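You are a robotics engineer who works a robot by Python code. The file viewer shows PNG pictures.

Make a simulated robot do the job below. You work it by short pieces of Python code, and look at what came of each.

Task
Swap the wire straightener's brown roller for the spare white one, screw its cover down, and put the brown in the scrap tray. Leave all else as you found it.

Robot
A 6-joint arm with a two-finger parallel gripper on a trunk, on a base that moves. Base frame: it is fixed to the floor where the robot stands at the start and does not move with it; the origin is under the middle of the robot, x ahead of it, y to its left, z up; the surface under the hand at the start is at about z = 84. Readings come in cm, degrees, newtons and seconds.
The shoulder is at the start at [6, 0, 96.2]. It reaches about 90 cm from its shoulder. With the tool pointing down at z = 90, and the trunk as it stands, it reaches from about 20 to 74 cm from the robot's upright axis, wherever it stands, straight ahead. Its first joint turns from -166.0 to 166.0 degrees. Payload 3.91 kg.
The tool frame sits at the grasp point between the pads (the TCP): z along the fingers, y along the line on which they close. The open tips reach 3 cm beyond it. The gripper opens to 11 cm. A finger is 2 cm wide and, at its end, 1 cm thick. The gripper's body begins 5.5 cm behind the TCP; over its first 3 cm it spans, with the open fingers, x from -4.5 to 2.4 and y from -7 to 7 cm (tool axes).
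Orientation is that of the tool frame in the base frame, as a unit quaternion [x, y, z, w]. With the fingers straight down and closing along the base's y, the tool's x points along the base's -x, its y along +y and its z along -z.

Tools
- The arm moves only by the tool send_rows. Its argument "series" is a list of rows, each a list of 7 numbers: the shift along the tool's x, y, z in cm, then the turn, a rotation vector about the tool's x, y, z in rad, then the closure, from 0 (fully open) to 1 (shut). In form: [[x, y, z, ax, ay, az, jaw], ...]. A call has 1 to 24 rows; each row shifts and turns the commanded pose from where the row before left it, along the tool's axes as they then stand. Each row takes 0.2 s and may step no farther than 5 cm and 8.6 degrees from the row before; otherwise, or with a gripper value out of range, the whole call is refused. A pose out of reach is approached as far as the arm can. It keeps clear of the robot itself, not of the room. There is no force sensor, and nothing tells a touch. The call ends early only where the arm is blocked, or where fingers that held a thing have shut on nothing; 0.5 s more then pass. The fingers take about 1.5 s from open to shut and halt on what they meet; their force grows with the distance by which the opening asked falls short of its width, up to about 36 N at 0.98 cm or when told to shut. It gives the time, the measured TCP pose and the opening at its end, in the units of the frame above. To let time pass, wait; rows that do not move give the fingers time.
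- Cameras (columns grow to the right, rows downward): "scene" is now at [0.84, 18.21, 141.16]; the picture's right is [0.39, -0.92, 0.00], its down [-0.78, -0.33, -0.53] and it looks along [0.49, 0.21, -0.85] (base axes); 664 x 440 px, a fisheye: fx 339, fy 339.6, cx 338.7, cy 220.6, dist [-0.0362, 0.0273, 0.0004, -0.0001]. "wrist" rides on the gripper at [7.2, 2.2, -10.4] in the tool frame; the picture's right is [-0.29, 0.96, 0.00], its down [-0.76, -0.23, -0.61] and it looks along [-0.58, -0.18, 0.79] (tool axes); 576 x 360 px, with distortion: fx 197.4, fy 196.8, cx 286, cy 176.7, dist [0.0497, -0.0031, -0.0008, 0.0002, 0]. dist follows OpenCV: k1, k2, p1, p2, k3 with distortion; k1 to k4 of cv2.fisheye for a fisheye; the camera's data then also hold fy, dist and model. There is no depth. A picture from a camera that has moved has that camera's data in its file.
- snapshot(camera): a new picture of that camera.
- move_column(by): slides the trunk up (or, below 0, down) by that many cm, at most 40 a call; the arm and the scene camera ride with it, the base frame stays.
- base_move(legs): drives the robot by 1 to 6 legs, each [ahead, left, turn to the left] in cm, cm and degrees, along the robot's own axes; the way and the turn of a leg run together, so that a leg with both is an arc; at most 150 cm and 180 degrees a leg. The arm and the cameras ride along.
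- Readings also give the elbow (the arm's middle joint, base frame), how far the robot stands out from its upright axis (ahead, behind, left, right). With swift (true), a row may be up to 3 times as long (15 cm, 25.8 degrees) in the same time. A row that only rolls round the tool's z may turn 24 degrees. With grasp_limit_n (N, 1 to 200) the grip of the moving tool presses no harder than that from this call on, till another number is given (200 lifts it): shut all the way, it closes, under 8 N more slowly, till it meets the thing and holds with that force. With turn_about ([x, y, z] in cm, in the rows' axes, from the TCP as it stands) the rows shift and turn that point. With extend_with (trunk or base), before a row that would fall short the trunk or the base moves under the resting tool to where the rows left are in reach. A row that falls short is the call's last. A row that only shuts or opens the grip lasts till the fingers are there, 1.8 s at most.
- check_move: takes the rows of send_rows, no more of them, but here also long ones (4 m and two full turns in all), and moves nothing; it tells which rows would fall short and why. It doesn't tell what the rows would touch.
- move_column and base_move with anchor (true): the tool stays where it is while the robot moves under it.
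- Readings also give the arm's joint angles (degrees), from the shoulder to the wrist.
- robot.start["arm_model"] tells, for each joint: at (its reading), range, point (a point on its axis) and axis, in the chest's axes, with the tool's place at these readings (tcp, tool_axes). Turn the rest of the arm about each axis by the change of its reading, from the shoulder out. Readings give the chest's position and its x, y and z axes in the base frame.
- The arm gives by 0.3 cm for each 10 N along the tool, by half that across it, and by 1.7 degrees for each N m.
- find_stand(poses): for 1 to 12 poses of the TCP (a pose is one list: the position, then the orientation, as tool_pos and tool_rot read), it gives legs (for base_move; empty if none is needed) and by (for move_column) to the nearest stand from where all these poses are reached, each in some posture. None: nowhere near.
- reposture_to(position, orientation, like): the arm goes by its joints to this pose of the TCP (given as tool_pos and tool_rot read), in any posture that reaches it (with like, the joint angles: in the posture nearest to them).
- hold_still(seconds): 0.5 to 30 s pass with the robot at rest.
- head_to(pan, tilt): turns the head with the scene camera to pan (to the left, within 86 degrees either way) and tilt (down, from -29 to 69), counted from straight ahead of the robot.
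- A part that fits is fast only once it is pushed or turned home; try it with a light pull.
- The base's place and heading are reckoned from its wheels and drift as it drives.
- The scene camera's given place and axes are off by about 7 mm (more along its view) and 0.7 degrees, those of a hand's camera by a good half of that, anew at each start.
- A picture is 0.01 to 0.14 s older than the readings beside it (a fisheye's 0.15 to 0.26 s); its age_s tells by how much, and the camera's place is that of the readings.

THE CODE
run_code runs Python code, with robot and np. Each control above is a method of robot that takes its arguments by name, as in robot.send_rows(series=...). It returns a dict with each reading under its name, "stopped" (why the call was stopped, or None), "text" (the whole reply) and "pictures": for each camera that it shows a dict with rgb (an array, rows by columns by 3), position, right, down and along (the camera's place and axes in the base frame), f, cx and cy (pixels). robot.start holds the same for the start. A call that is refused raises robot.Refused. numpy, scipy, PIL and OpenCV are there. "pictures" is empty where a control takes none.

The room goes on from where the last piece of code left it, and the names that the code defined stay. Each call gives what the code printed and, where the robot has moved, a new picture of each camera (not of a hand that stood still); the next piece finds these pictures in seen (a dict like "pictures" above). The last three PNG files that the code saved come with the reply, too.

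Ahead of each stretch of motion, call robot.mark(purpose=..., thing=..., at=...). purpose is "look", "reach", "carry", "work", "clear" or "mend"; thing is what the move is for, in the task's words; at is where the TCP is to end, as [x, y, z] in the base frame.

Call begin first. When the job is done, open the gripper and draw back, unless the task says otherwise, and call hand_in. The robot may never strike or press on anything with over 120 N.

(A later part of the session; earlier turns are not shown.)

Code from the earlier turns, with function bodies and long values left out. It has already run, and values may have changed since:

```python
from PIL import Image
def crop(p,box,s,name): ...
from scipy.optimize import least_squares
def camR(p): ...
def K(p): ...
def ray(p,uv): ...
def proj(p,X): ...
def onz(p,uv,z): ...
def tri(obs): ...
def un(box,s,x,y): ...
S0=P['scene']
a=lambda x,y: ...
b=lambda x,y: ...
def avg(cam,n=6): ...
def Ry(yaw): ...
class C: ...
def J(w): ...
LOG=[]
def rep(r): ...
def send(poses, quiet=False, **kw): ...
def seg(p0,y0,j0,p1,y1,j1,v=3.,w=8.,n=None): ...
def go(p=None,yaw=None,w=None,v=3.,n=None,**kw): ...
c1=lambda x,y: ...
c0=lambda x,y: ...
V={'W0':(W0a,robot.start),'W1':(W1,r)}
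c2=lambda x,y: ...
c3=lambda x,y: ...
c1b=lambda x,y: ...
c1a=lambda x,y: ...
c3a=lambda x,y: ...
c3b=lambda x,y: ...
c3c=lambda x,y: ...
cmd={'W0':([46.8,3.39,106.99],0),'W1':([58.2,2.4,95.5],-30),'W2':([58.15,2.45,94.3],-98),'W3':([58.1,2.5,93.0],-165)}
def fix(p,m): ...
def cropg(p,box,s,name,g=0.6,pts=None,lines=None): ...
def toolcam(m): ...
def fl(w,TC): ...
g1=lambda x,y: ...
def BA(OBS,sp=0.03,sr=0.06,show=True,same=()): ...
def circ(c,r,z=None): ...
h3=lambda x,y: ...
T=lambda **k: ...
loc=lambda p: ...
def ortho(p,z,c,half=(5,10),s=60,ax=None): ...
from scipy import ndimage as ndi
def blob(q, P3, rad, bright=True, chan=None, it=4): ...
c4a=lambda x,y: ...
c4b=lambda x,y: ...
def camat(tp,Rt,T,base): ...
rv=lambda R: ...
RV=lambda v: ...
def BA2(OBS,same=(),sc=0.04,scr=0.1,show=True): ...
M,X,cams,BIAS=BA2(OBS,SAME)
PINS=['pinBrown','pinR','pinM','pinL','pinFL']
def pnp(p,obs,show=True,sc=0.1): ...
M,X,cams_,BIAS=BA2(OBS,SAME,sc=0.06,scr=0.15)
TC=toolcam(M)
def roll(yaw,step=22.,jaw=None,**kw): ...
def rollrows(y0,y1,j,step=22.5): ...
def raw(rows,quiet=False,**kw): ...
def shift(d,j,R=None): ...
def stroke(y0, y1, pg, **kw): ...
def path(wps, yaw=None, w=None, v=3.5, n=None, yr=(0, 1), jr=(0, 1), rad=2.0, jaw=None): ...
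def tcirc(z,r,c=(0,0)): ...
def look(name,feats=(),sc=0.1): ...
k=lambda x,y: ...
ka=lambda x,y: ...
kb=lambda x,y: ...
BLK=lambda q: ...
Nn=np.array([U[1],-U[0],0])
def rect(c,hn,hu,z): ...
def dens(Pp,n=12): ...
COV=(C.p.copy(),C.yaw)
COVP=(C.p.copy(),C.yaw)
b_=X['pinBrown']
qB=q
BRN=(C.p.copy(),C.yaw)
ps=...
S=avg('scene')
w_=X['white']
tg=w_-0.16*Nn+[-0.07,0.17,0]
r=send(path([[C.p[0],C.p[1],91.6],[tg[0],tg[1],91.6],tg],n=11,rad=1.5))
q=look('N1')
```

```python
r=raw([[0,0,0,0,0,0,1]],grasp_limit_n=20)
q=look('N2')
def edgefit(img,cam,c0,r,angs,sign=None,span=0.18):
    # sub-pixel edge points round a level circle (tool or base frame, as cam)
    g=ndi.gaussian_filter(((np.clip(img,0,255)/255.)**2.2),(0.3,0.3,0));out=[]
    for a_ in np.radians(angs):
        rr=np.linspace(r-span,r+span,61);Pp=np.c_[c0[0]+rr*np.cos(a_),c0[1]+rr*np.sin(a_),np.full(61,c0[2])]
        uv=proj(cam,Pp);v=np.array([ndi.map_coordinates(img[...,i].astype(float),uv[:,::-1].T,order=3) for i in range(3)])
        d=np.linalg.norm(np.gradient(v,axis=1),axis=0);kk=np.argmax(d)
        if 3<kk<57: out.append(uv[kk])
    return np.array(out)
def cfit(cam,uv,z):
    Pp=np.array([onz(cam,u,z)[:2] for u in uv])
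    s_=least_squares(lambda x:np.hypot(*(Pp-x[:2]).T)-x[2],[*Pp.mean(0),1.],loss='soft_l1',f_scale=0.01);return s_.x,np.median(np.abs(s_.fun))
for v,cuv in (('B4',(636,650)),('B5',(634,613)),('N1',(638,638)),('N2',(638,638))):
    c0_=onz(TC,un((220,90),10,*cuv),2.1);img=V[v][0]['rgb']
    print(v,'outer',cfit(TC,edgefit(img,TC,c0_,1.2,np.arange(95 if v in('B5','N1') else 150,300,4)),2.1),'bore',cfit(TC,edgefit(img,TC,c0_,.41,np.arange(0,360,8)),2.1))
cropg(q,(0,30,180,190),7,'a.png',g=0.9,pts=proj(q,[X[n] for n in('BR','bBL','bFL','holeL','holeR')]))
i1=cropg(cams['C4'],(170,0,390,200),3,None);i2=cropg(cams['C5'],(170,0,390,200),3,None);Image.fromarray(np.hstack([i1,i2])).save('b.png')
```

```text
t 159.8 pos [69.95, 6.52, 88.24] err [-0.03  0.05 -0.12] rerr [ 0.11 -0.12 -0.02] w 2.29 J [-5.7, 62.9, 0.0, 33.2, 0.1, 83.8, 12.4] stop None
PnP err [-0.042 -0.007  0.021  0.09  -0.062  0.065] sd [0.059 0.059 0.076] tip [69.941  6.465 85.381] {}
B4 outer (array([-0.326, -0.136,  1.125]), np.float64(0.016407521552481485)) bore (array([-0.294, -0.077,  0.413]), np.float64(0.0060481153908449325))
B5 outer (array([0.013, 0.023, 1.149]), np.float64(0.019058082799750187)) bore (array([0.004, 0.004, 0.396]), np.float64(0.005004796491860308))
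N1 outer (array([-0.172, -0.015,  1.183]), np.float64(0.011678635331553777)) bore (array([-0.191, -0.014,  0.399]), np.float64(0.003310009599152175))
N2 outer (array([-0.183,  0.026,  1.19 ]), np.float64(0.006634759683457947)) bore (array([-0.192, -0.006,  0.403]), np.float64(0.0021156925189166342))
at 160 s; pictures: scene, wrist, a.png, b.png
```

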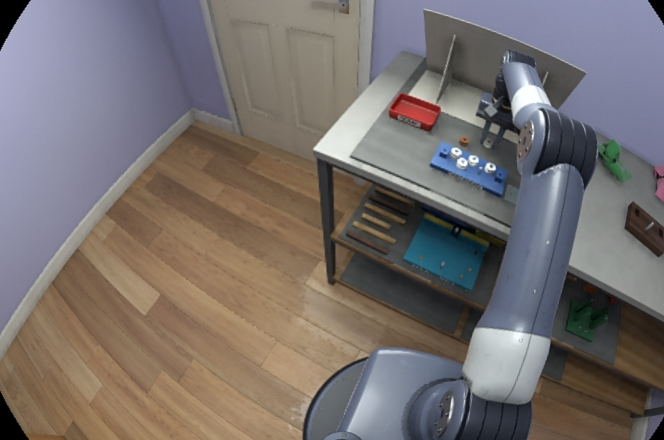

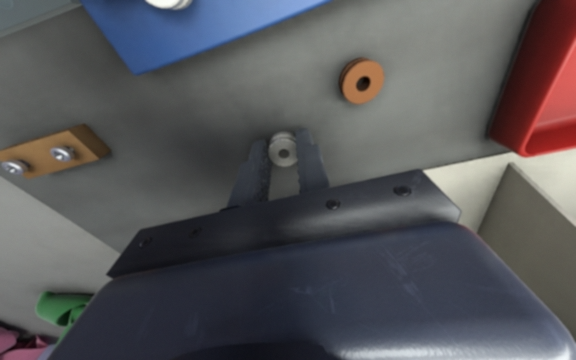

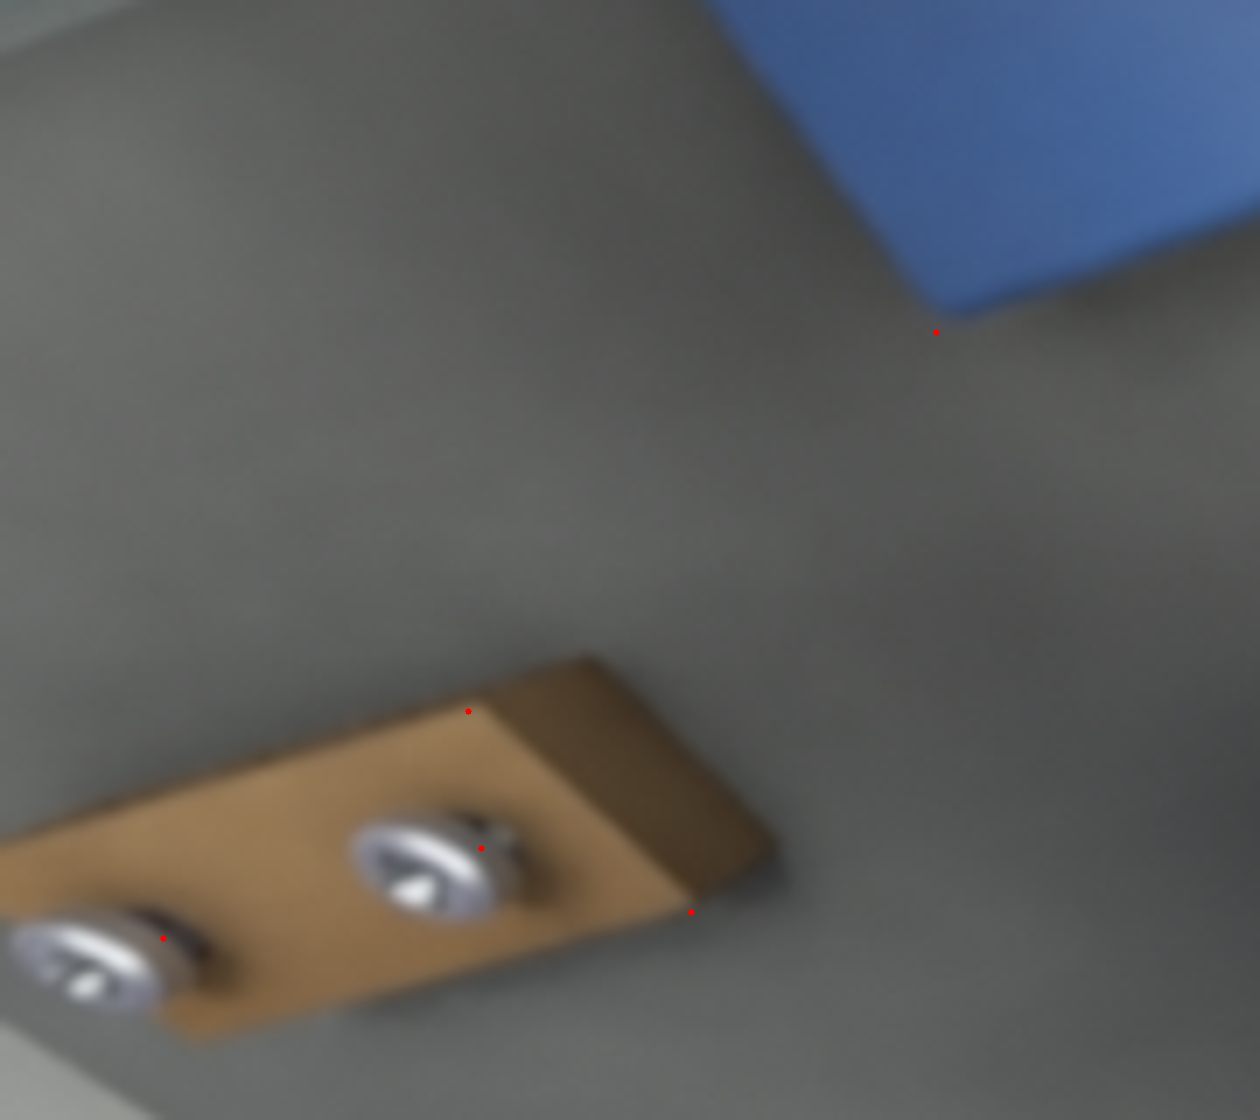

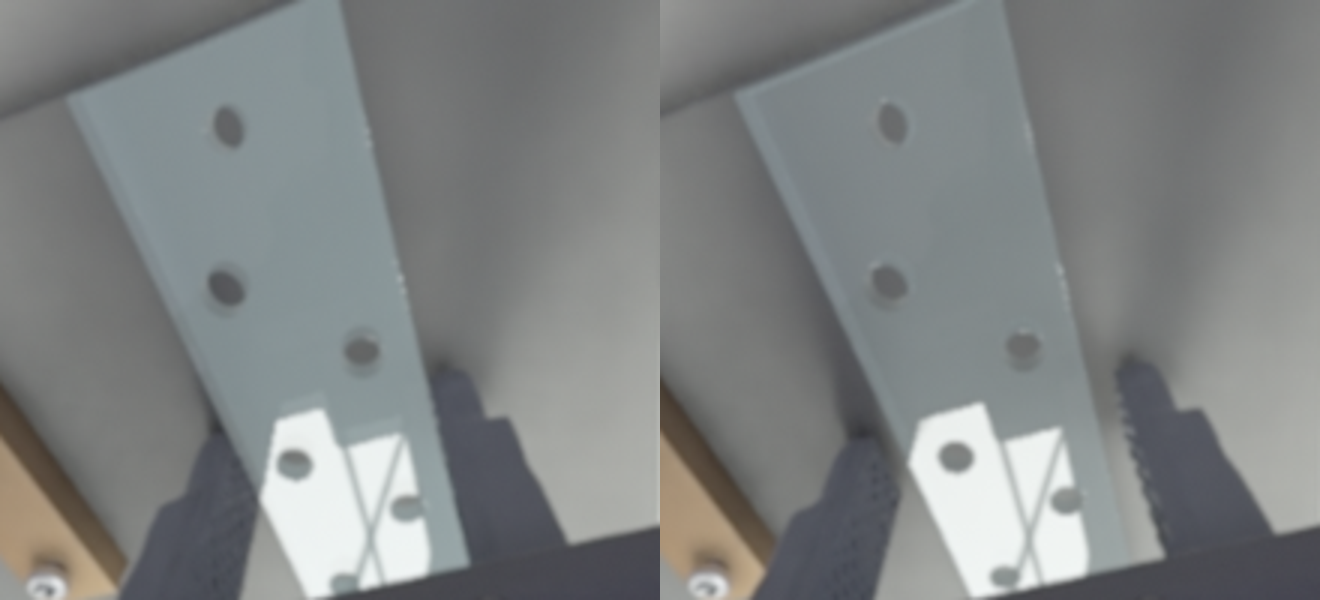

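```python
kn=lambda x,y:un((0,30),7,x,y);wuv=proj(TC,[-0.192,-0.006,2.1])
q=pnp(V['N2'][0],{'BR':(X['BR'],kn(950,326)),'bFL':(X['bFL'],kn(482,698)),'bBL':(X['bBL'],kn(698,903)),'white':(X['white'],wuv)});cams['N2']=q
WT=q['Rt'].T@(X['white']-q['tp']);print('white in tool',WT)
for n,u in (('holeL',kn(425,870)),('holeR',kn(88,968))):
    d=ray(q,u);t=((X[n]-q['position'])[:2]@d[:2])/(d[:2]@d[:2]);print('parked head',q['position']+t*d,X[n])
for n,u in (('bFL',kn(592,650)),('bBL',kn(783,848))):
    d=ray(q,u);t=((X[n]-q['position'])[:2]@d[:2])/(d[:2]@d[:2]);print('mat',q['position']+t*d)
u=blob(q,onz(q,(364,83),86.27),0.41,False);X['brownP']=onz(q,u,86.27);print(X['brownP'])
tg=BRN[0]+C.R@np.array([-0.166-WT[0],-0.025-WT[1],0]);tg[2]=92.25
robot.mark(purpose='carry',thing='spare white roller',at=[tg[0],tg[1],89.8])
r=send(path([[C.p[0],C.p[1],93.6],[tg[0],tg[1],93.6],tg],n=12,rad=2.5))
q=look('N3');print('pin in tool',q['Rt'].T@(b_-q['tp']))
X['postL']=np.array([*X['scrL'][:2],87.92]);X['postR']=np.array([*X['scrR'][:2],87.92])
cropg(q,(185,35,445,195),5,'a.png',g=1,lines=[proj(q,circ(X[n],1.2,87.72)) for n in PINS[1:]]+[proj(q,circ(X[n],.3)) for n in('postL','postR')],pts=proj(q,[X[n] for n in('FR','FL','BL')]))
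cropg(q,(220,90,350,190),10,'b.png',g=1.2)
```

```text
PnP err [-0.03  -0.107  0.103  0.086 -0.058  0.145] sd [0.018 0.027 0.034] tip [69.953  6.365 85.463] {'BR': [0.0, -0.6], 'bFL': [-0.2, 0.4], 'bBL': [0.6, -0.1], 'white': [-0.3, 0.3]}
white in tool [-0.264 -0.055  2.189]
parked head [63.813 -7.781 86.963] [63.853 -7.779 86.262]
parked head [ 63.353 -11.733  87.049] [ 63.371 -11.732  86.262]
mat [62.809 -6.369 84.963]
mat [65.201 -6.625 85.061]
[67.645 12.704 86.27 ]
t 162.8 pos [57.26, 8.0, 92.19] err [ 0.09 -0.01 -0.06] rerr [-0.1   0.24 -0.02] w 2.29 J [-8.8, 39.6, 0.0, 68.7, -0.1, 71.8, 15.6] stop None
PnP err [ 0.041 -0.043 -0.019 -0.06   0.124  0.007] sd [0.058 0.055 0.058] tip [57.202  7.965 89.232] {}
pin in tool [-0.254 -0.069  3.855]
at 163 s; pictures: scene, wrist, a.png, b.png
```

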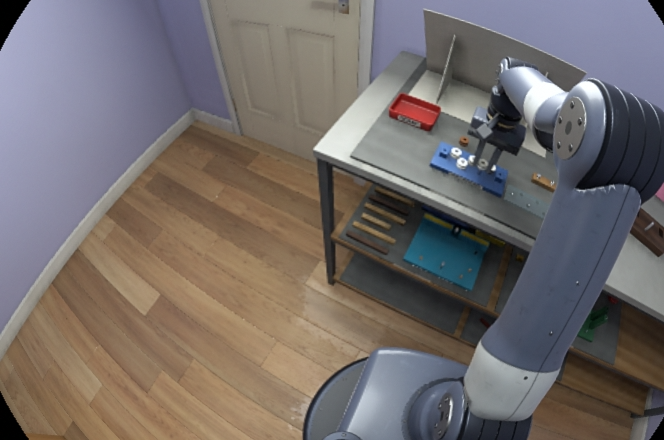

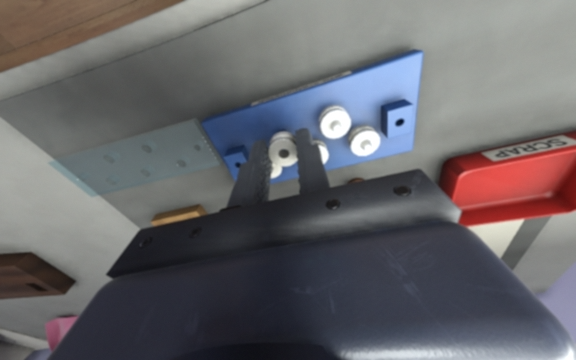

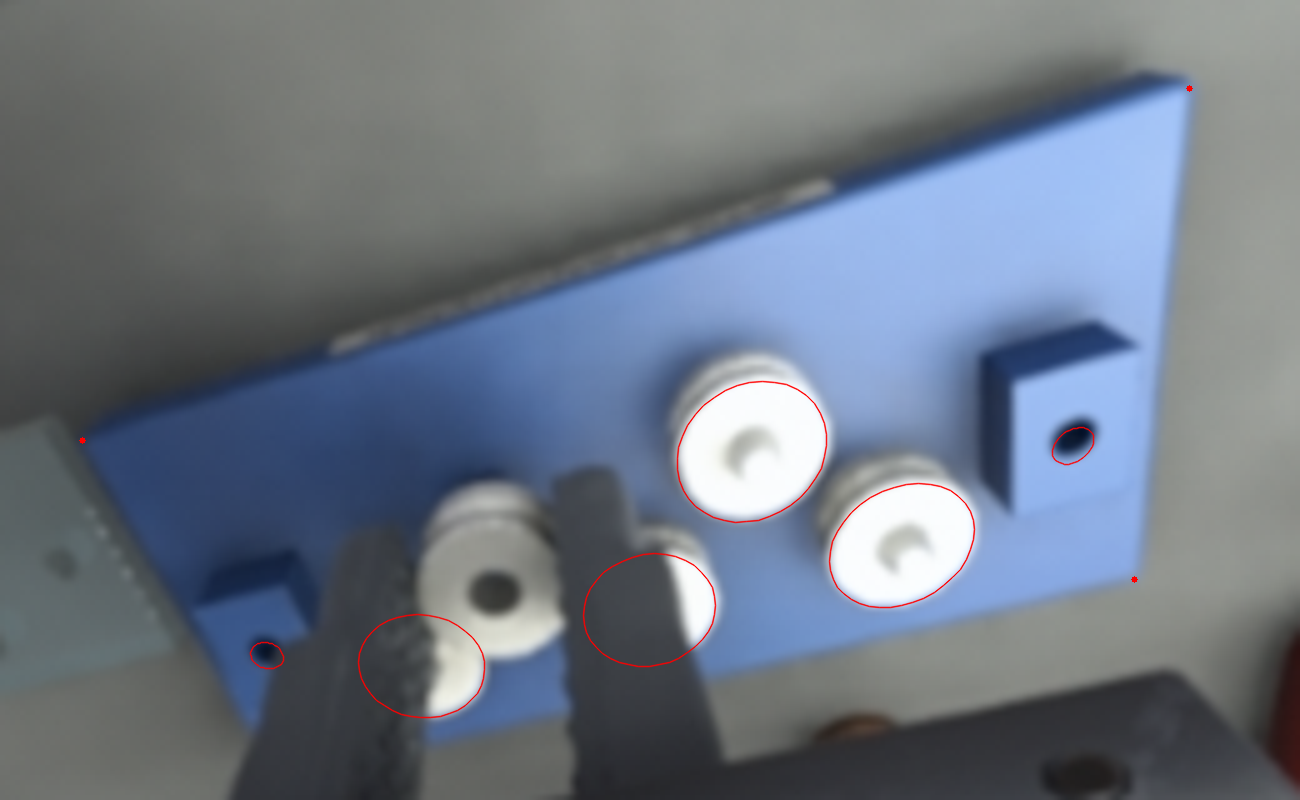

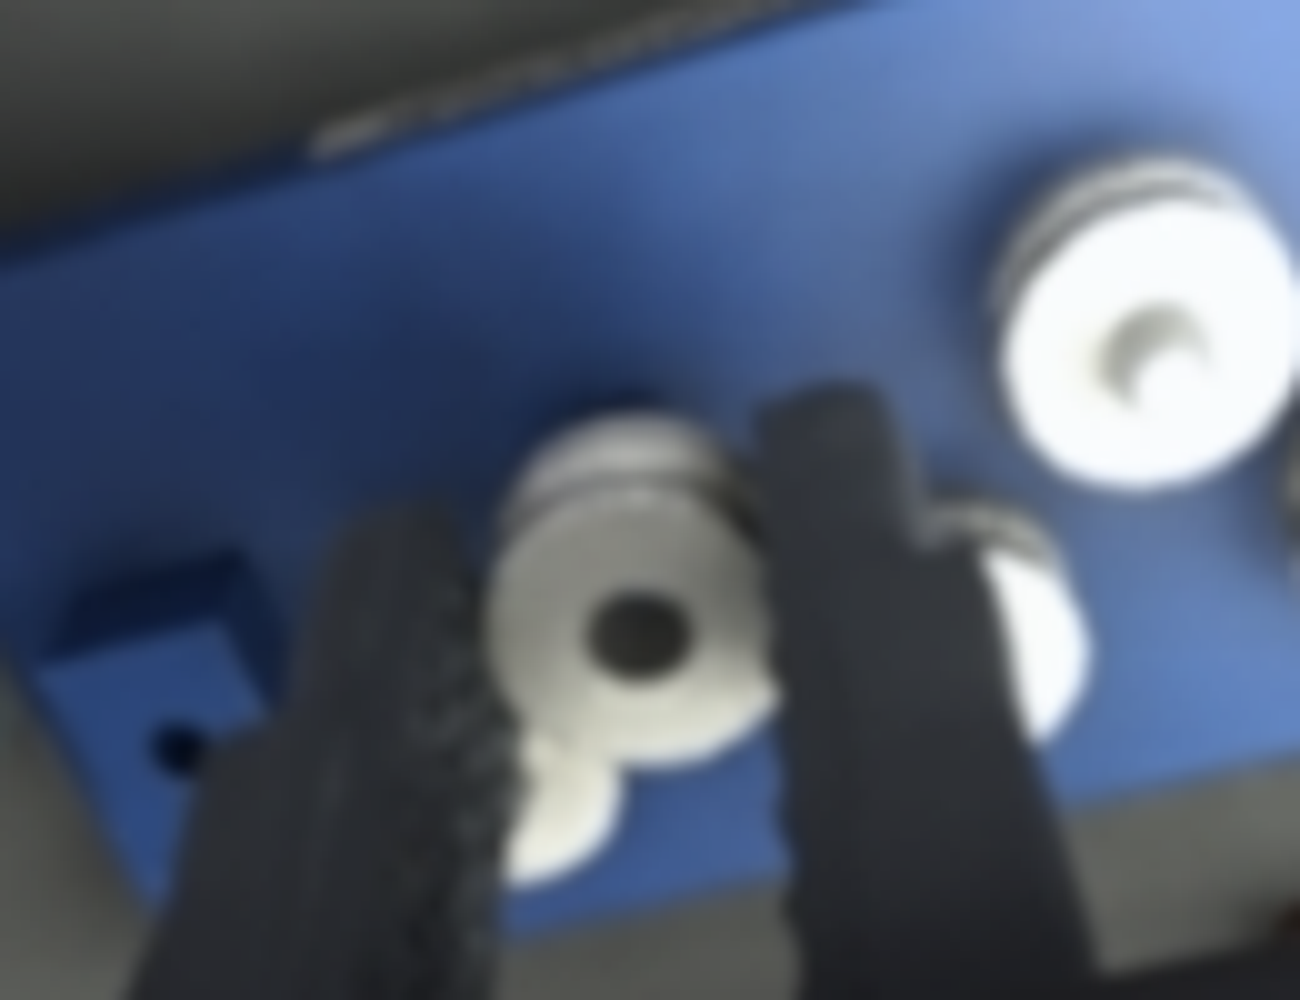

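```python
def blobB(q,P3,rad):
    qq=dict(q);qq['rgb']=q['rgb'][...,::-1];return blob(qq,P3,rad,False)
km=lambda x,y:un((185,35),5,x,y)
def repnp(v,o,sc=0.1):
    sv=(C.p,C.R);C.p,C.R=np.array(cmd[v][0]),Ry(cmd[v][1]);LOG.append(V[v][1])
    q=pnp(V[v][0],{n:(X[n],u) for n,u in o.items() if u is not None},sc=sc);LOG.pop();C.p,C.R=sv;cams[v]=q;return q
o={n:blobB(q,X[n],0.3) for n in('postL','postR')};print(o,km(1075,438),km(266,652))
q=repnp('N3',{**o,'FR':km(80,440),'FL':km(1196,82),'BL':km(1138,579)});print('pin in tool',q['Rt'].T@(b_-q['tp']),WT)
q1=repnp('B1',{'postL':blobB(cams['B1'],X['postL'],.3),'pinBrown':blob(cams['B1'],X['pinBrown'],.3)});print(q1['Rt'].T@(b_-q1['tp']))
q3=repnp('B3',{'postL':blobB(cams['B1']|{'rgb':V['B3'][0]['rgb']},X['postL'],.3),'postR':un((220,90),10,167,742)});print(q3['Rt'].T@(b_-q3['tp']))
```

```text
{'postL': array([399.265, 122.022]), 'postR': array([238.021, 164.758])} [399.6 122.2] [237.8 165. ]
PnP err [ 0.096 -0.073 -0.053 -0.141  0.114 -0.049] sd [0.02  0.023 0.027] tip [57.258  7.931 89.197] {'postL': [0.6, 1.0], 'postR': [-0.1, 0.5], 'FR': [0.2, -0.6], 'FL': [-0.4, -0.0], 'BL': [-0.1, -0.6]}
pin in tool [-0.195 -0.041  3.82 ] [-0.264 -0.055  2.189]
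PnP err [ 0.09  -0.083 -0.01   0.25  -0.119 -0.209] sd [0.031 0.02  0.039] tip [57.362  7.929 89.19 ] {'postL': [0.0, 0.7], 'pinBrown': [0.0, -0.4]}
[-0.089 -0.057  3.814]
PnP err [ 0.193 -0.     0.125  0.1   -0.062 -0.035] sd [0.023 0.021 0.029] tip [57.458  7.974 89.225] {'postL': [0.0, 0.1], 'postR': [0.0, -0.0]}
[ 0.001 -0.112  3.848]
at 163 s; pictures: none, as the robot has not moved
```

```python
r=raw([[0.05,0,0.12,0,0,0,1],[0,0,0.15,0,0,0,1],[0,0,0.15,0,0,0,1],[0,0,0.15,0,0,0,1],[0,0,0.15,0,0,0,1]])
q=look('N4');q=repnp('N4',{n:blobB(q,X[n],0.3) for n in('postL','postR')},0.3);print('pin in tool',q['Rt'].T@(b_-q['tp']))
cropg(q,(220,90,350,190),10,'b.png',g=1.2)
```

```text
t 164.2 pos [57.2, 7.92, 91.52] err [ 0.08 -0.1  -0.01] rerr [-0.11  0.12 -0.02] w 2.29 J [-8.8, 39.9, 0.0, 69.4, -0.1, 70.8, 15.6] stop None
PnP err [ 0.026 -0.074  0.052 -0.097  0.1    0.048] sd [0.06  0.054 0.06 ] tip [57.139  7.937 88.582] {}
PnP err [-0.038 -0.16   0.194  0.021  0.087 -0.295] sd [0.036 0.028 0.046] tip [57.075  7.857 88.724] {'postL': [0.2, 0.3], 'postR': [-0.5, -0.3]}
pin in tool [-0.366  0.053  3.347]
at 164 s; pictures: scene, wrist, b.png
```

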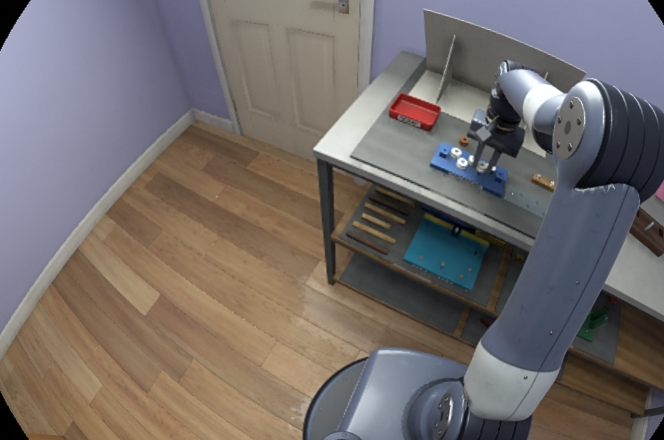

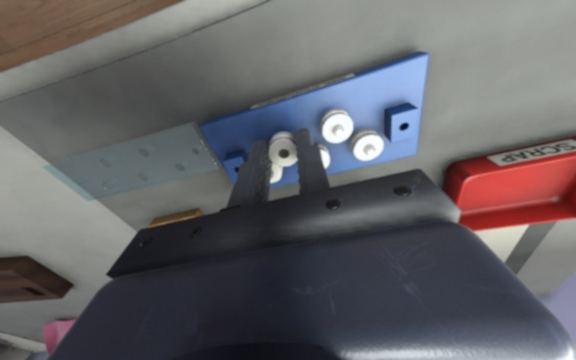

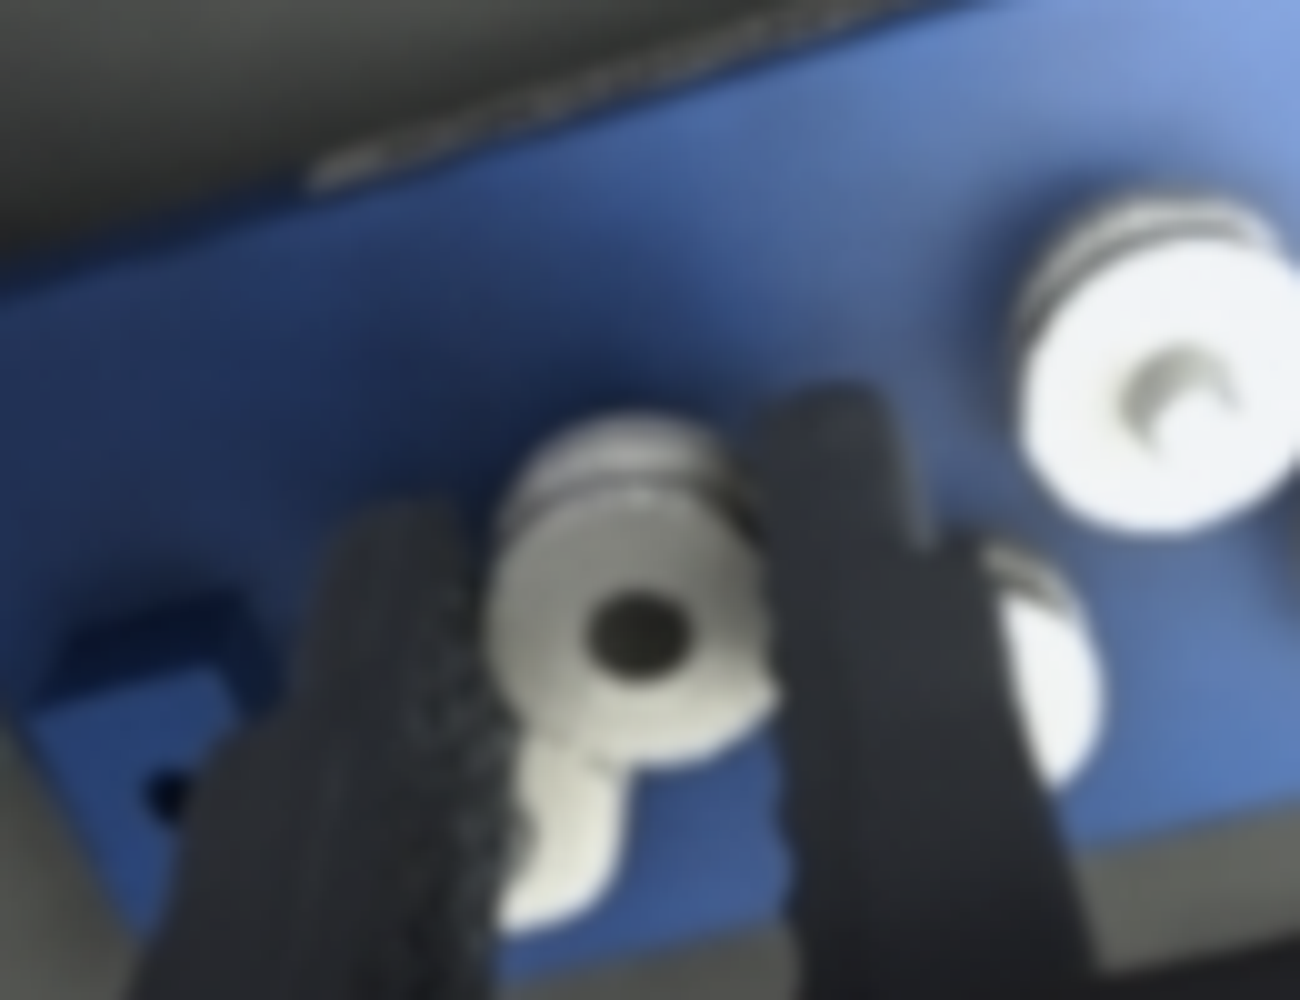

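```python
r=raw([[0,0,0.18,0,0,0,1],[0,0,0.2,0,0,0,1]])
if r['tool_pos'][2]-C.p[2]<0.2:
    r=raw([[0,0,d,0,0,0,1] for d in (0.35,0.4,0.35,0.25,0.1)])
print(C.p)
q=look('N5');print('pin in tool',q['Rt'].T@(b_-q['tp']))
cropg(q,(220,90,350,190),10,'b.png',g=1.2)
```

```text
t 164.9 pos [57.22, 7.93, 91.06] err [ 0.1  -0.09 -0.09] rerr [ 0.01  0.23 -0.02] w 2.29 J [-8.7, 40.3, 0.0, 69.6, -0.1, 70.3, 15.5] stop None
t 166.0 pos [57.25, 7.94, 89.92] err [ 0.13 -0.08  0.22] rerr [-0.11  0.01 -0.02] w 2.29 J [-8.8, 41.0, 0.0, 70.6, -0.1, 68.4, 15.6] stop None
[57.118  8.017 89.7  ]
PnP err [ 0.063 -0.043  0.203 -0.031 -0.031  0.055] sd [0.061 0.057 0.063] tip [57.182  7.972 86.903] {}
pin in tool [-0.274 -0.076  1.527]
at 166 s; pictures: scene, wrist, b.png
```

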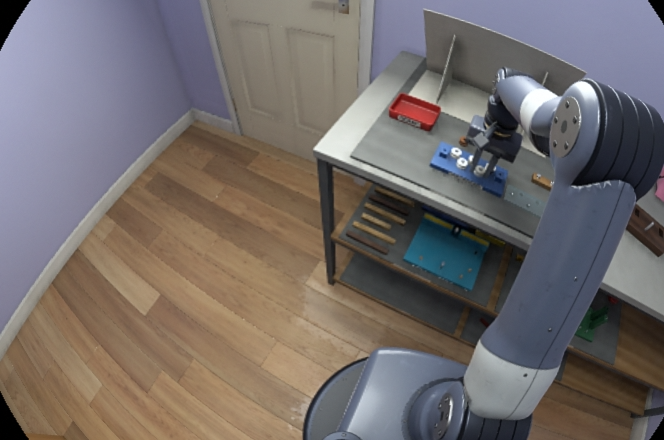

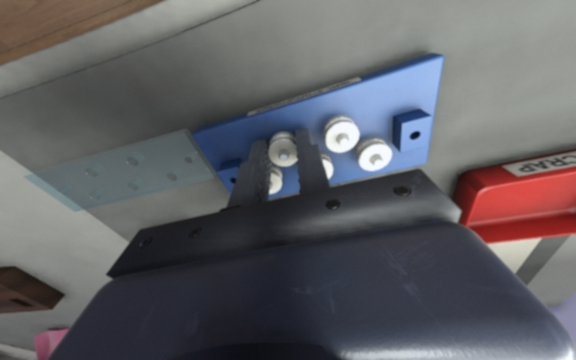

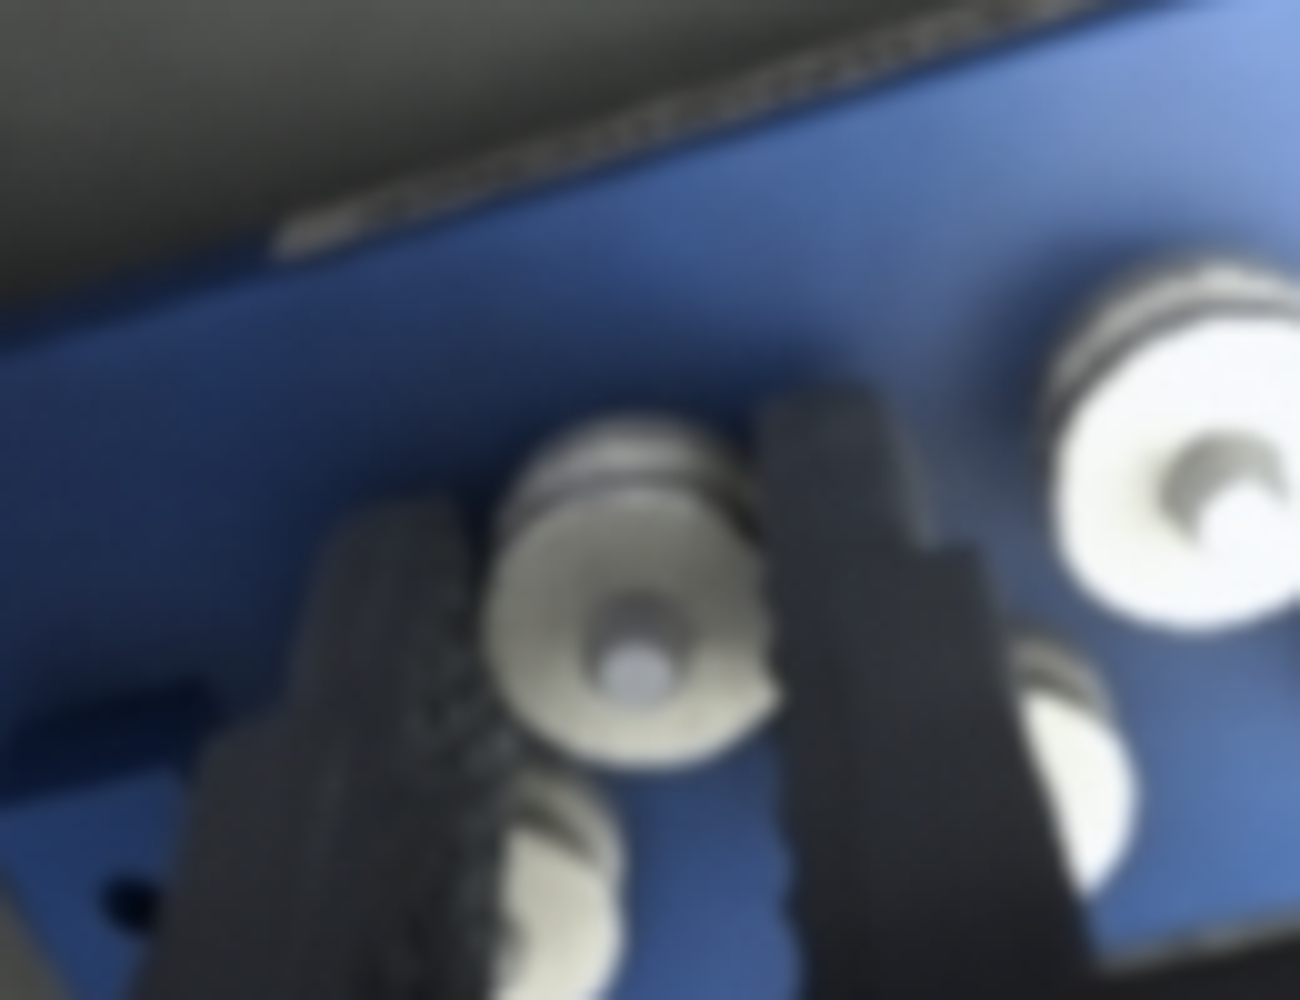

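```python
robot.mark(purpose='clear',thing='spare white roller',at=[C.p[0],C.p[1],93])
raw([[0,0,0,0,0,0,J(3.2)]])
tg=COVP[0].copy();tg[2]=87.95
robot.mark(purpose='reach',thing='cover',at=tg.tolist())
r=send(path([[C.p[0],C.p[1],94.2],[tg[0],tg[1],93.6],tg],yaw=COVP[1],w=6.4,n=17,yr=(0.27,0.74),jr=(0.25,0.6),rad=2.0),swift=True)
q=look('C6')
i1=cropg(cams['C4'],(170,0,390,200),3,None);i2=cropg(q,(170,0,390,200),3,None);Image.fromarray(np.hstack([i1,i2])).save('b.png')
S=avg('scene');crop(S,(420,120,570,220),8,'c.png')
```

```text
t 166.6 pos [57.11, 7.98, 89.54] err [-0.01 -0.04 -0.16] rerr [-0.11  0.01 -0.02] w 3.21 J [-8.8, 41.1, 0.0, 71.1, -0.1, 67.9, 15.6] stop None
t 170.4 pos [54.97, -7.74, 88.04] err [ 0.05 -0.02  0.09] rerr [-0.08  0.09 -0.11] w 6.33 J [9.0, 39.4, 0.0, 77.1, 0.0, 63.6, -92.1] stop None
PnP err [ 0.049 -0.074  0.077 -0.003  0.116 -0.062] sd [0.053 0.062 0.053] tip [54.967 -7.798 85.027] {}
at 170 s; pictures: scene, wrist, b.png, c.png
```

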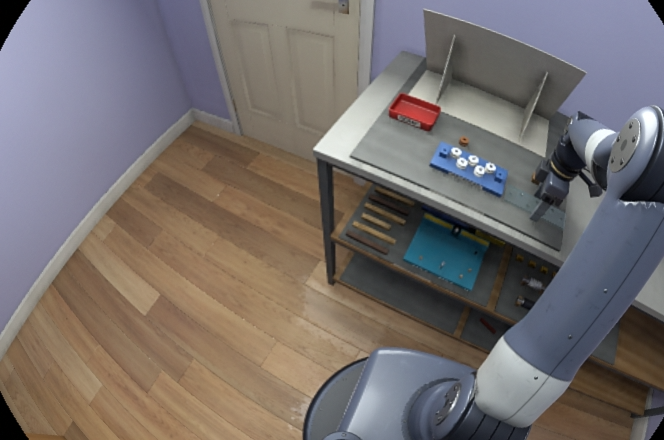

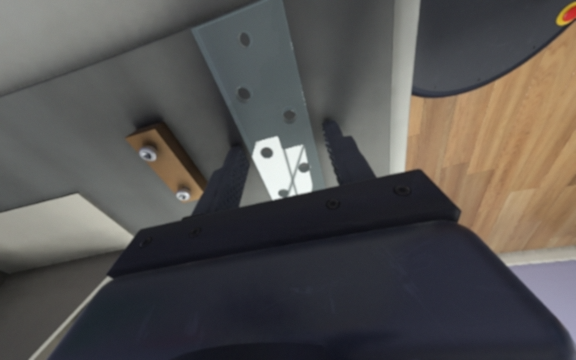

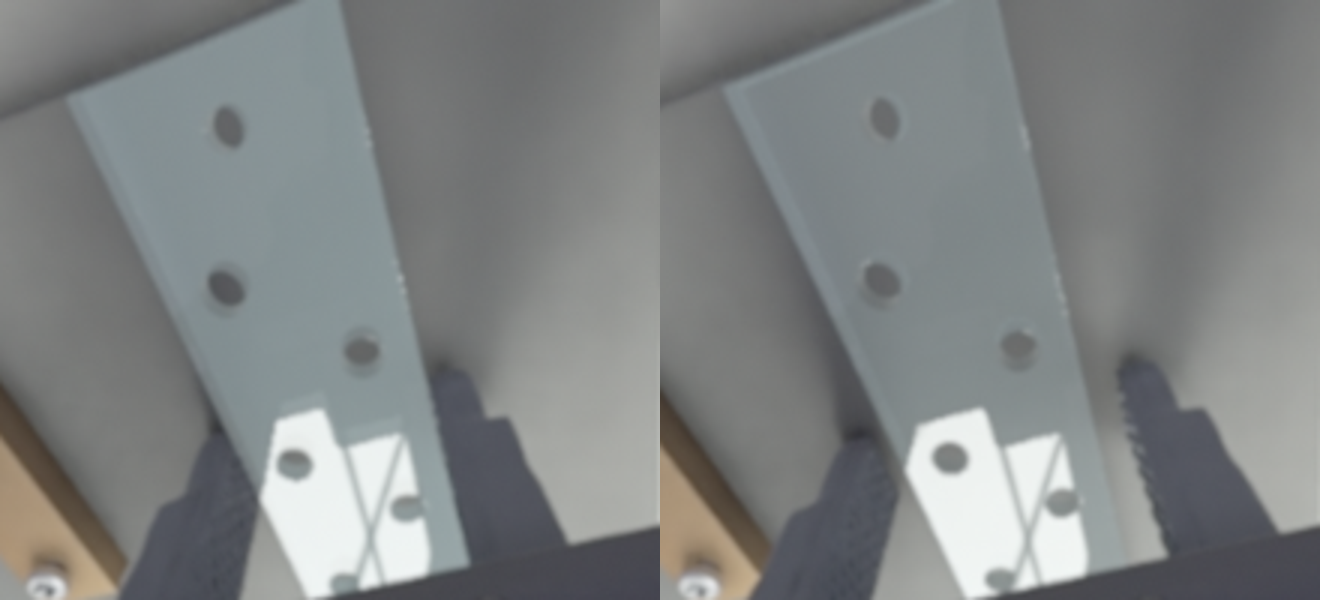

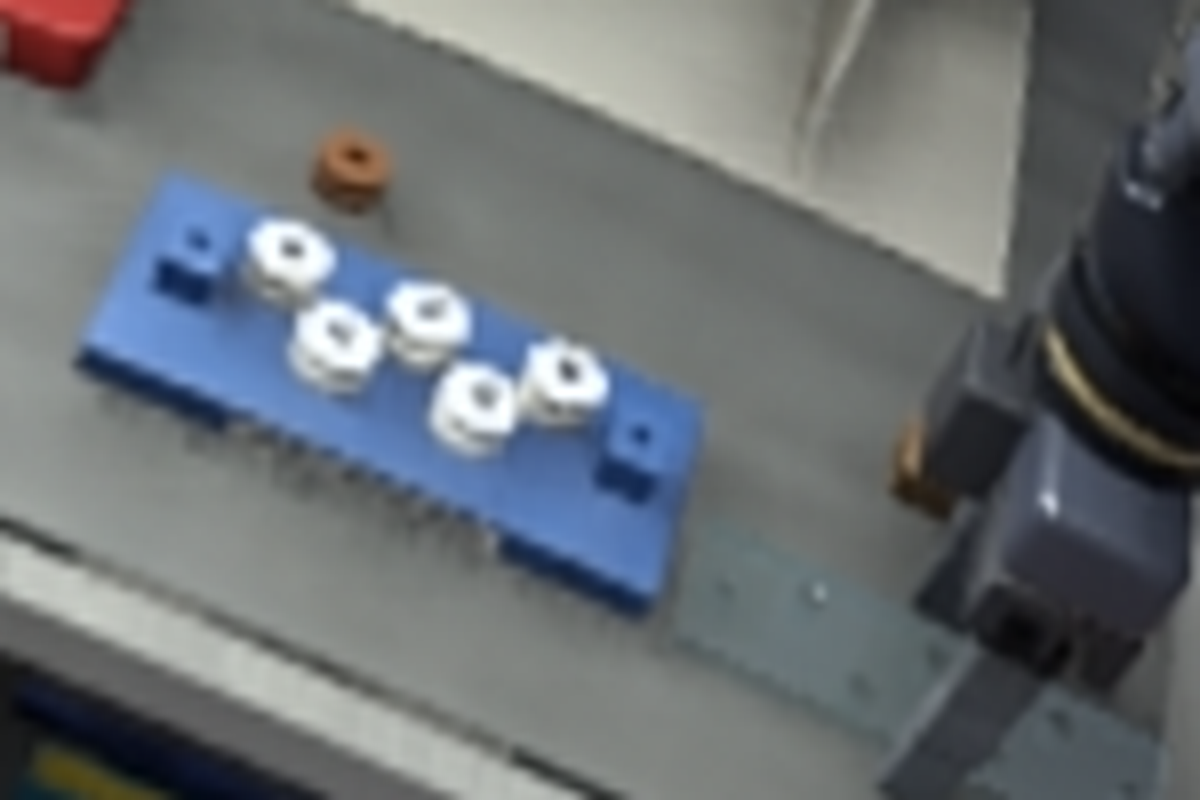

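```python
r=raw([[0,0,0,0,0,0,1]],grasp_limit_n=25);assert 4.7<r['grip_width']<5.1
q=look('C7')
def holes_in_hand(v,guess,z=2.72):
    qq=dict(TC);qq['rgb']=V[v][0]['rgb'][...,[1,1,1]]
    return np.array([onz(TC,blob(qq,[g[0],g[1],z],0.38,False),z) for g in guess])
g4=[onz(TC,un((170,0),6,*u),2.72) for u in((458,254),(452,577),(723,703))]
h4=holes_in_hand('C4',g4);h7=holes_in_hand('C7',g4);print(h4,h7,h7-h4)
dh=(h7-h4).mean(0)
tg=COV[0]-C.R@np.array([dh[0],dh[1],0]);tg[2]=91.75
robot.mark(purpose='carry',thing='cover',at=[tg[0],tg[1],90.95])
r=send(path([[C.p[0],C.p[1],92.9],[tg[0],tg[1],92.9],tg],n=13,rad=1.3))
q=look('C8')
cropg(q,(170,0,390,200),6,'a.png',g=0.9)
cropg(q,(170,0,390,200),6,'b.png',g=0.9,lines=[proj(q,circ(X[n],.3)) for n in PINS+['postR']],pts=proj(q,[X['BR']]))
```

```text
t 171.4 pos [55.0, -7.67, 88.07] err [0.08 0.05 0.12] rerr [-0.15  0.17 -0.11] w 4.93 J [9.0, 39.5, 0.0, 76.9, -0.1, 63.8, -92.1] stop None
PnP err [ 0.042 -0.037  0.119 -0.04   0.149 -0.   ] sd [0.055 0.066 0.056] tip [54.958 -7.763 85.069] {}
[[ 6.949 -0.022  2.72 ]
 [ 4.347 -1.267  2.72 ]
 [ 2.144  1.2    2.72 ]] [[ 7.048  0.043  2.72 ]
 [ 4.484 -1.205  2.72 ]
 [ 2.192  1.209  2.72 ]] [[0.099 0.066 0.   ]
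 [0.137 0.062 0.   ]
 [0.048 0.009 0.   ]]
t 174.5 pos [58.95, 10.05, 91.62] err [ 0.02 -0.07 -0.13] rerr [-0.15  0.17 -0.11] w 4.92 J [-10.7, 43.1, 0.0, 63.8, 0.0, 73.3, -72.4] stop None
PnP err [ 0.015 -0.097 -0.032 -0.05   0.186 -0.085] sd [0.053 0.058 0.067] tip [58.936 10.021 88.718] {}
at 174 s; pictures: scene, wrist, a.png, b.png
```

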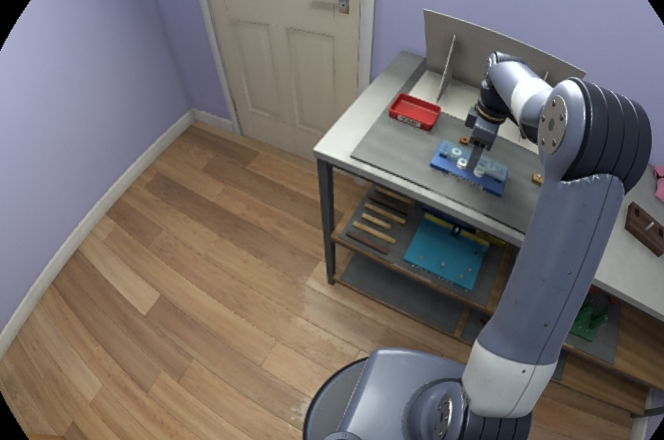

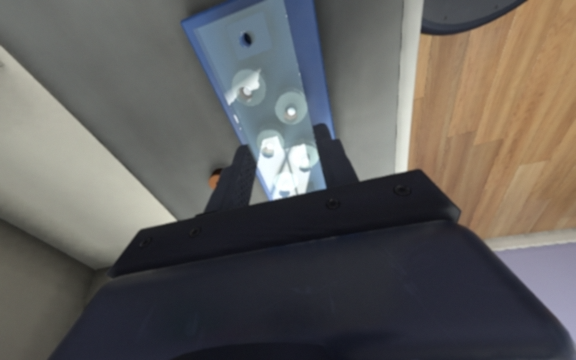

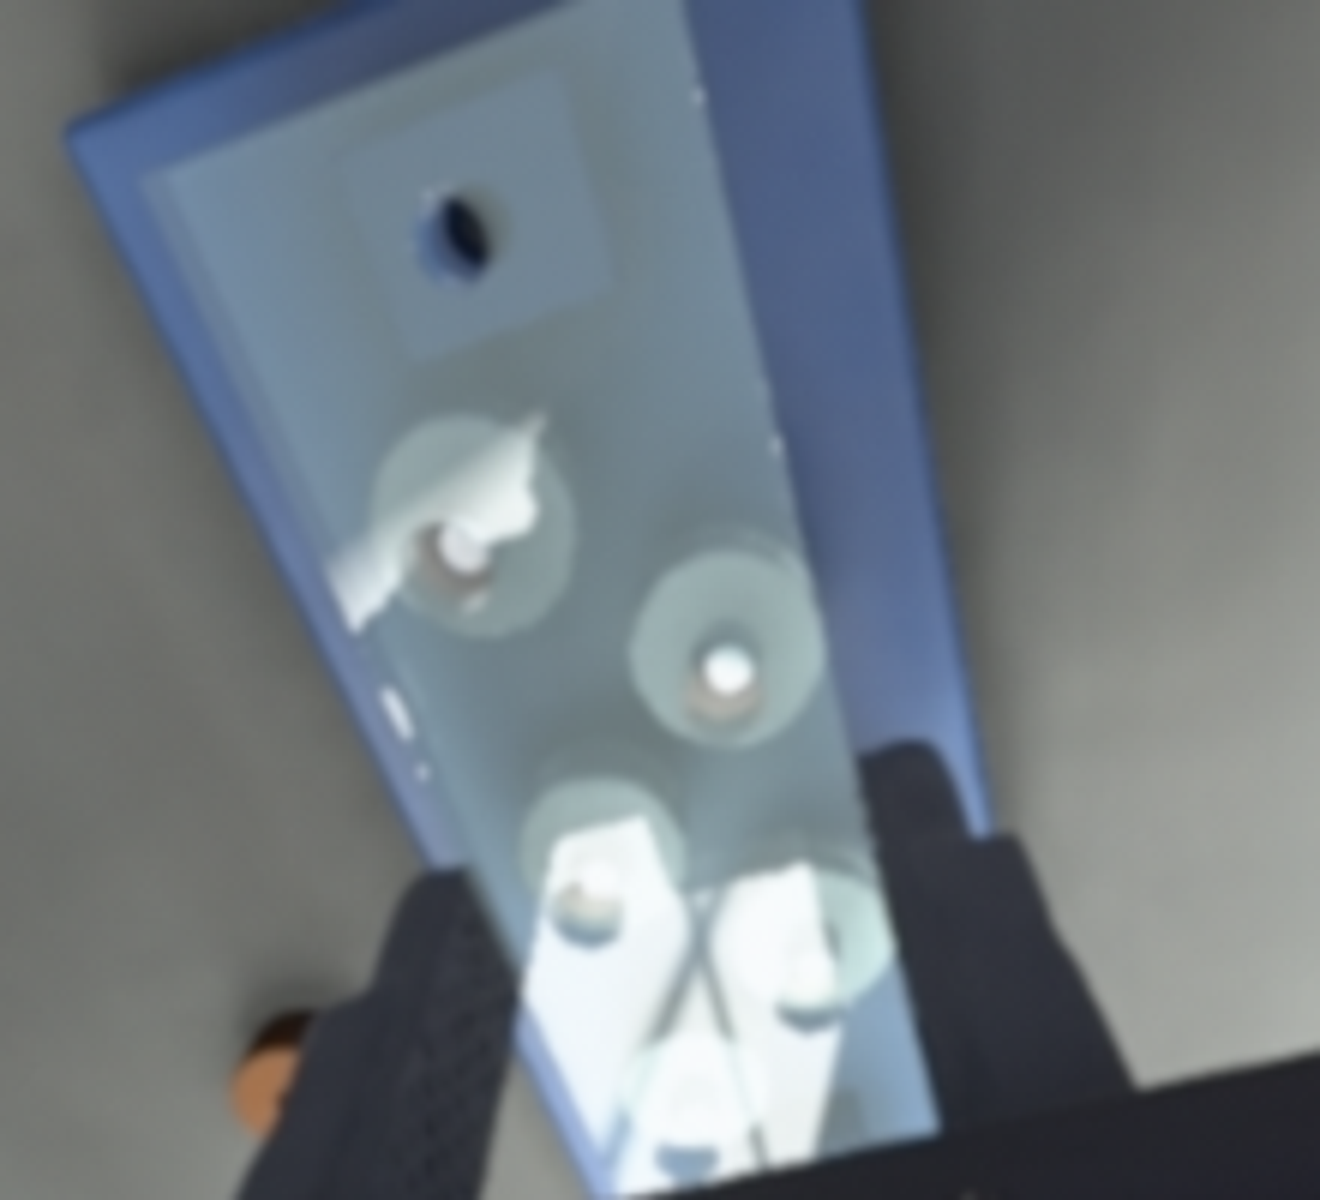

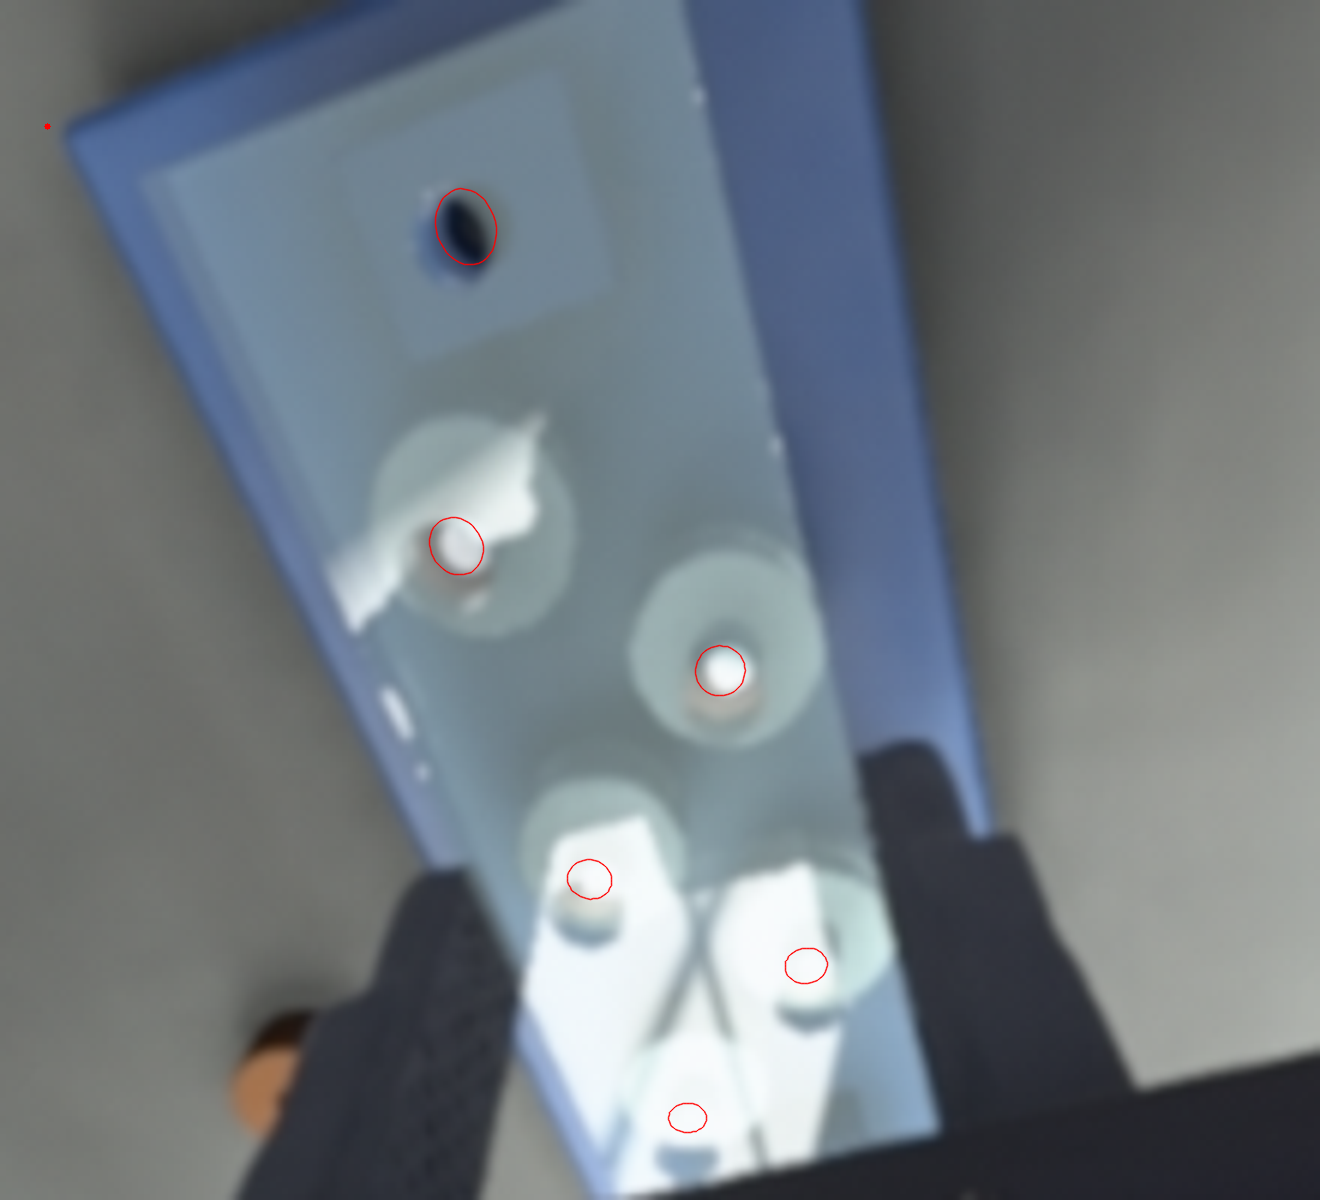

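```python
kc=lambda x,y:un((170,0),6,x,y)
def track(va,vb,uv,rad=9):
    A=V[va][0]['rgb'].mean(2);B=V[vb][0]['rgb'].mean(2);yy,xx=np.mgrid[-rad:rad+1,-rad:rad+1];m=np.hypot(xx,yy)<=rad
    a_=ndi.map_coordinates(A,[uv[1]+yy[m],uv[0]+xx[m]],order=3);a_=(a_-a_.mean())/a_.std()
    def f(d):
        c=ndi.map_coordinates(B,[uv[1]+d[1]+yy[m],uv[0]+d[0]+xx[m]],order=3);return (c-c.mean())/c.std()-a_
    s_=least_squares(f,[0,-2.],diff_step=None);return s_.x,s_.cost
HU=[((458,254),9,2.72),((452,577),9,2.72),((723,703),8,2.72),((590,930),6,2.32),((812,1018),5,2.32)]
P4=np.array([onz(TC,kc(*u),z) for u,rd,z in HU]);U7=[]
for u,rd,z in HU:
    d,c=track('C4','C7',kc(*u),rd);print(u,d,c);U7.append(kc(*u)+d)
def f(x): return np.r_[((proj(TC,(P4-[0,0,2.7])@RV(x[3:]).T+[0,0,2.7]+x[:3])-U7)/0.15).ravel(),x[3:]/0.4,x[1]/0.03]
sx=least_squares(f,np.zeros(6));print('cover shift in hand',sx.x,sx.cost)
q2=repnp('C2',{'pinBrown':kc(727,703),'pinR':kc(452,578),'BR':kc(31,157)})
q=repnp('C8',{'pinBrown':kc(728,669),'pinR':kc(463,549),'BR':kc(62,138)})
for n in PINS:
    hp=(q2['Rt'].T@(X[n]-q2['tp'])-[0,0,2.7])@RV(sx.x[3:]).T+[0,0,2.7]+sx.x[:3]
    print(n,'pin minus hole (tool)',q['Rt'].T@(X[n]-q['tp'])-hp)
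```

```text
(458, 254) [ 0.313 -2.59 ] 5.927567295402164
(452, 577) [-0.076 -2.336] 10.960334969946079
(723, 703) [-0.24  -1.894] 20.04164534805428
(590, 930) [-0.339 -2.225] 3.7292469372971615
(812, 1018) [-0.417 -1.956] 4.882567278837329
cover shift in hand [ 0.1    0.003  0.147 -0.089  0.164  0.296] 1.7818349639366995
PnP err [ 0.048 -0.202  0.155  0.05   0.131 -0.386] sd [0.023 0.015 0.039] tip [58.916  9.832 88.125] {'pinBrown': [-0.5, 0.1], 'pinR': [0.2, 0.3], 'BR': [0.1, -0.7]}
PnP err [ 0.07  -0.173  0.078 -0.171  0.177 -0.253] sd [0.023 0.016 0.045] tip [58.992  9.938 88.828] {'pinBrown': [-0.3, 0.5], 'pinR': [0.3, 0.0], 'BR': [-0.1, -0.3]}
pinBrown pin minus hole (tool) [0.016 0.052 0.573]
pinR pin minus hole (tool) [0.009 0.046 0.583]
pinM pin minus hole (tool) [0.009 0.058 0.553]
pinL pin minus hole (tool) [0.009 0.071 0.523]
pinFL pin minus hole (tool) [0.016 0.064 0.543]
at 174 s; pictures: none, as the robot has not moved
```

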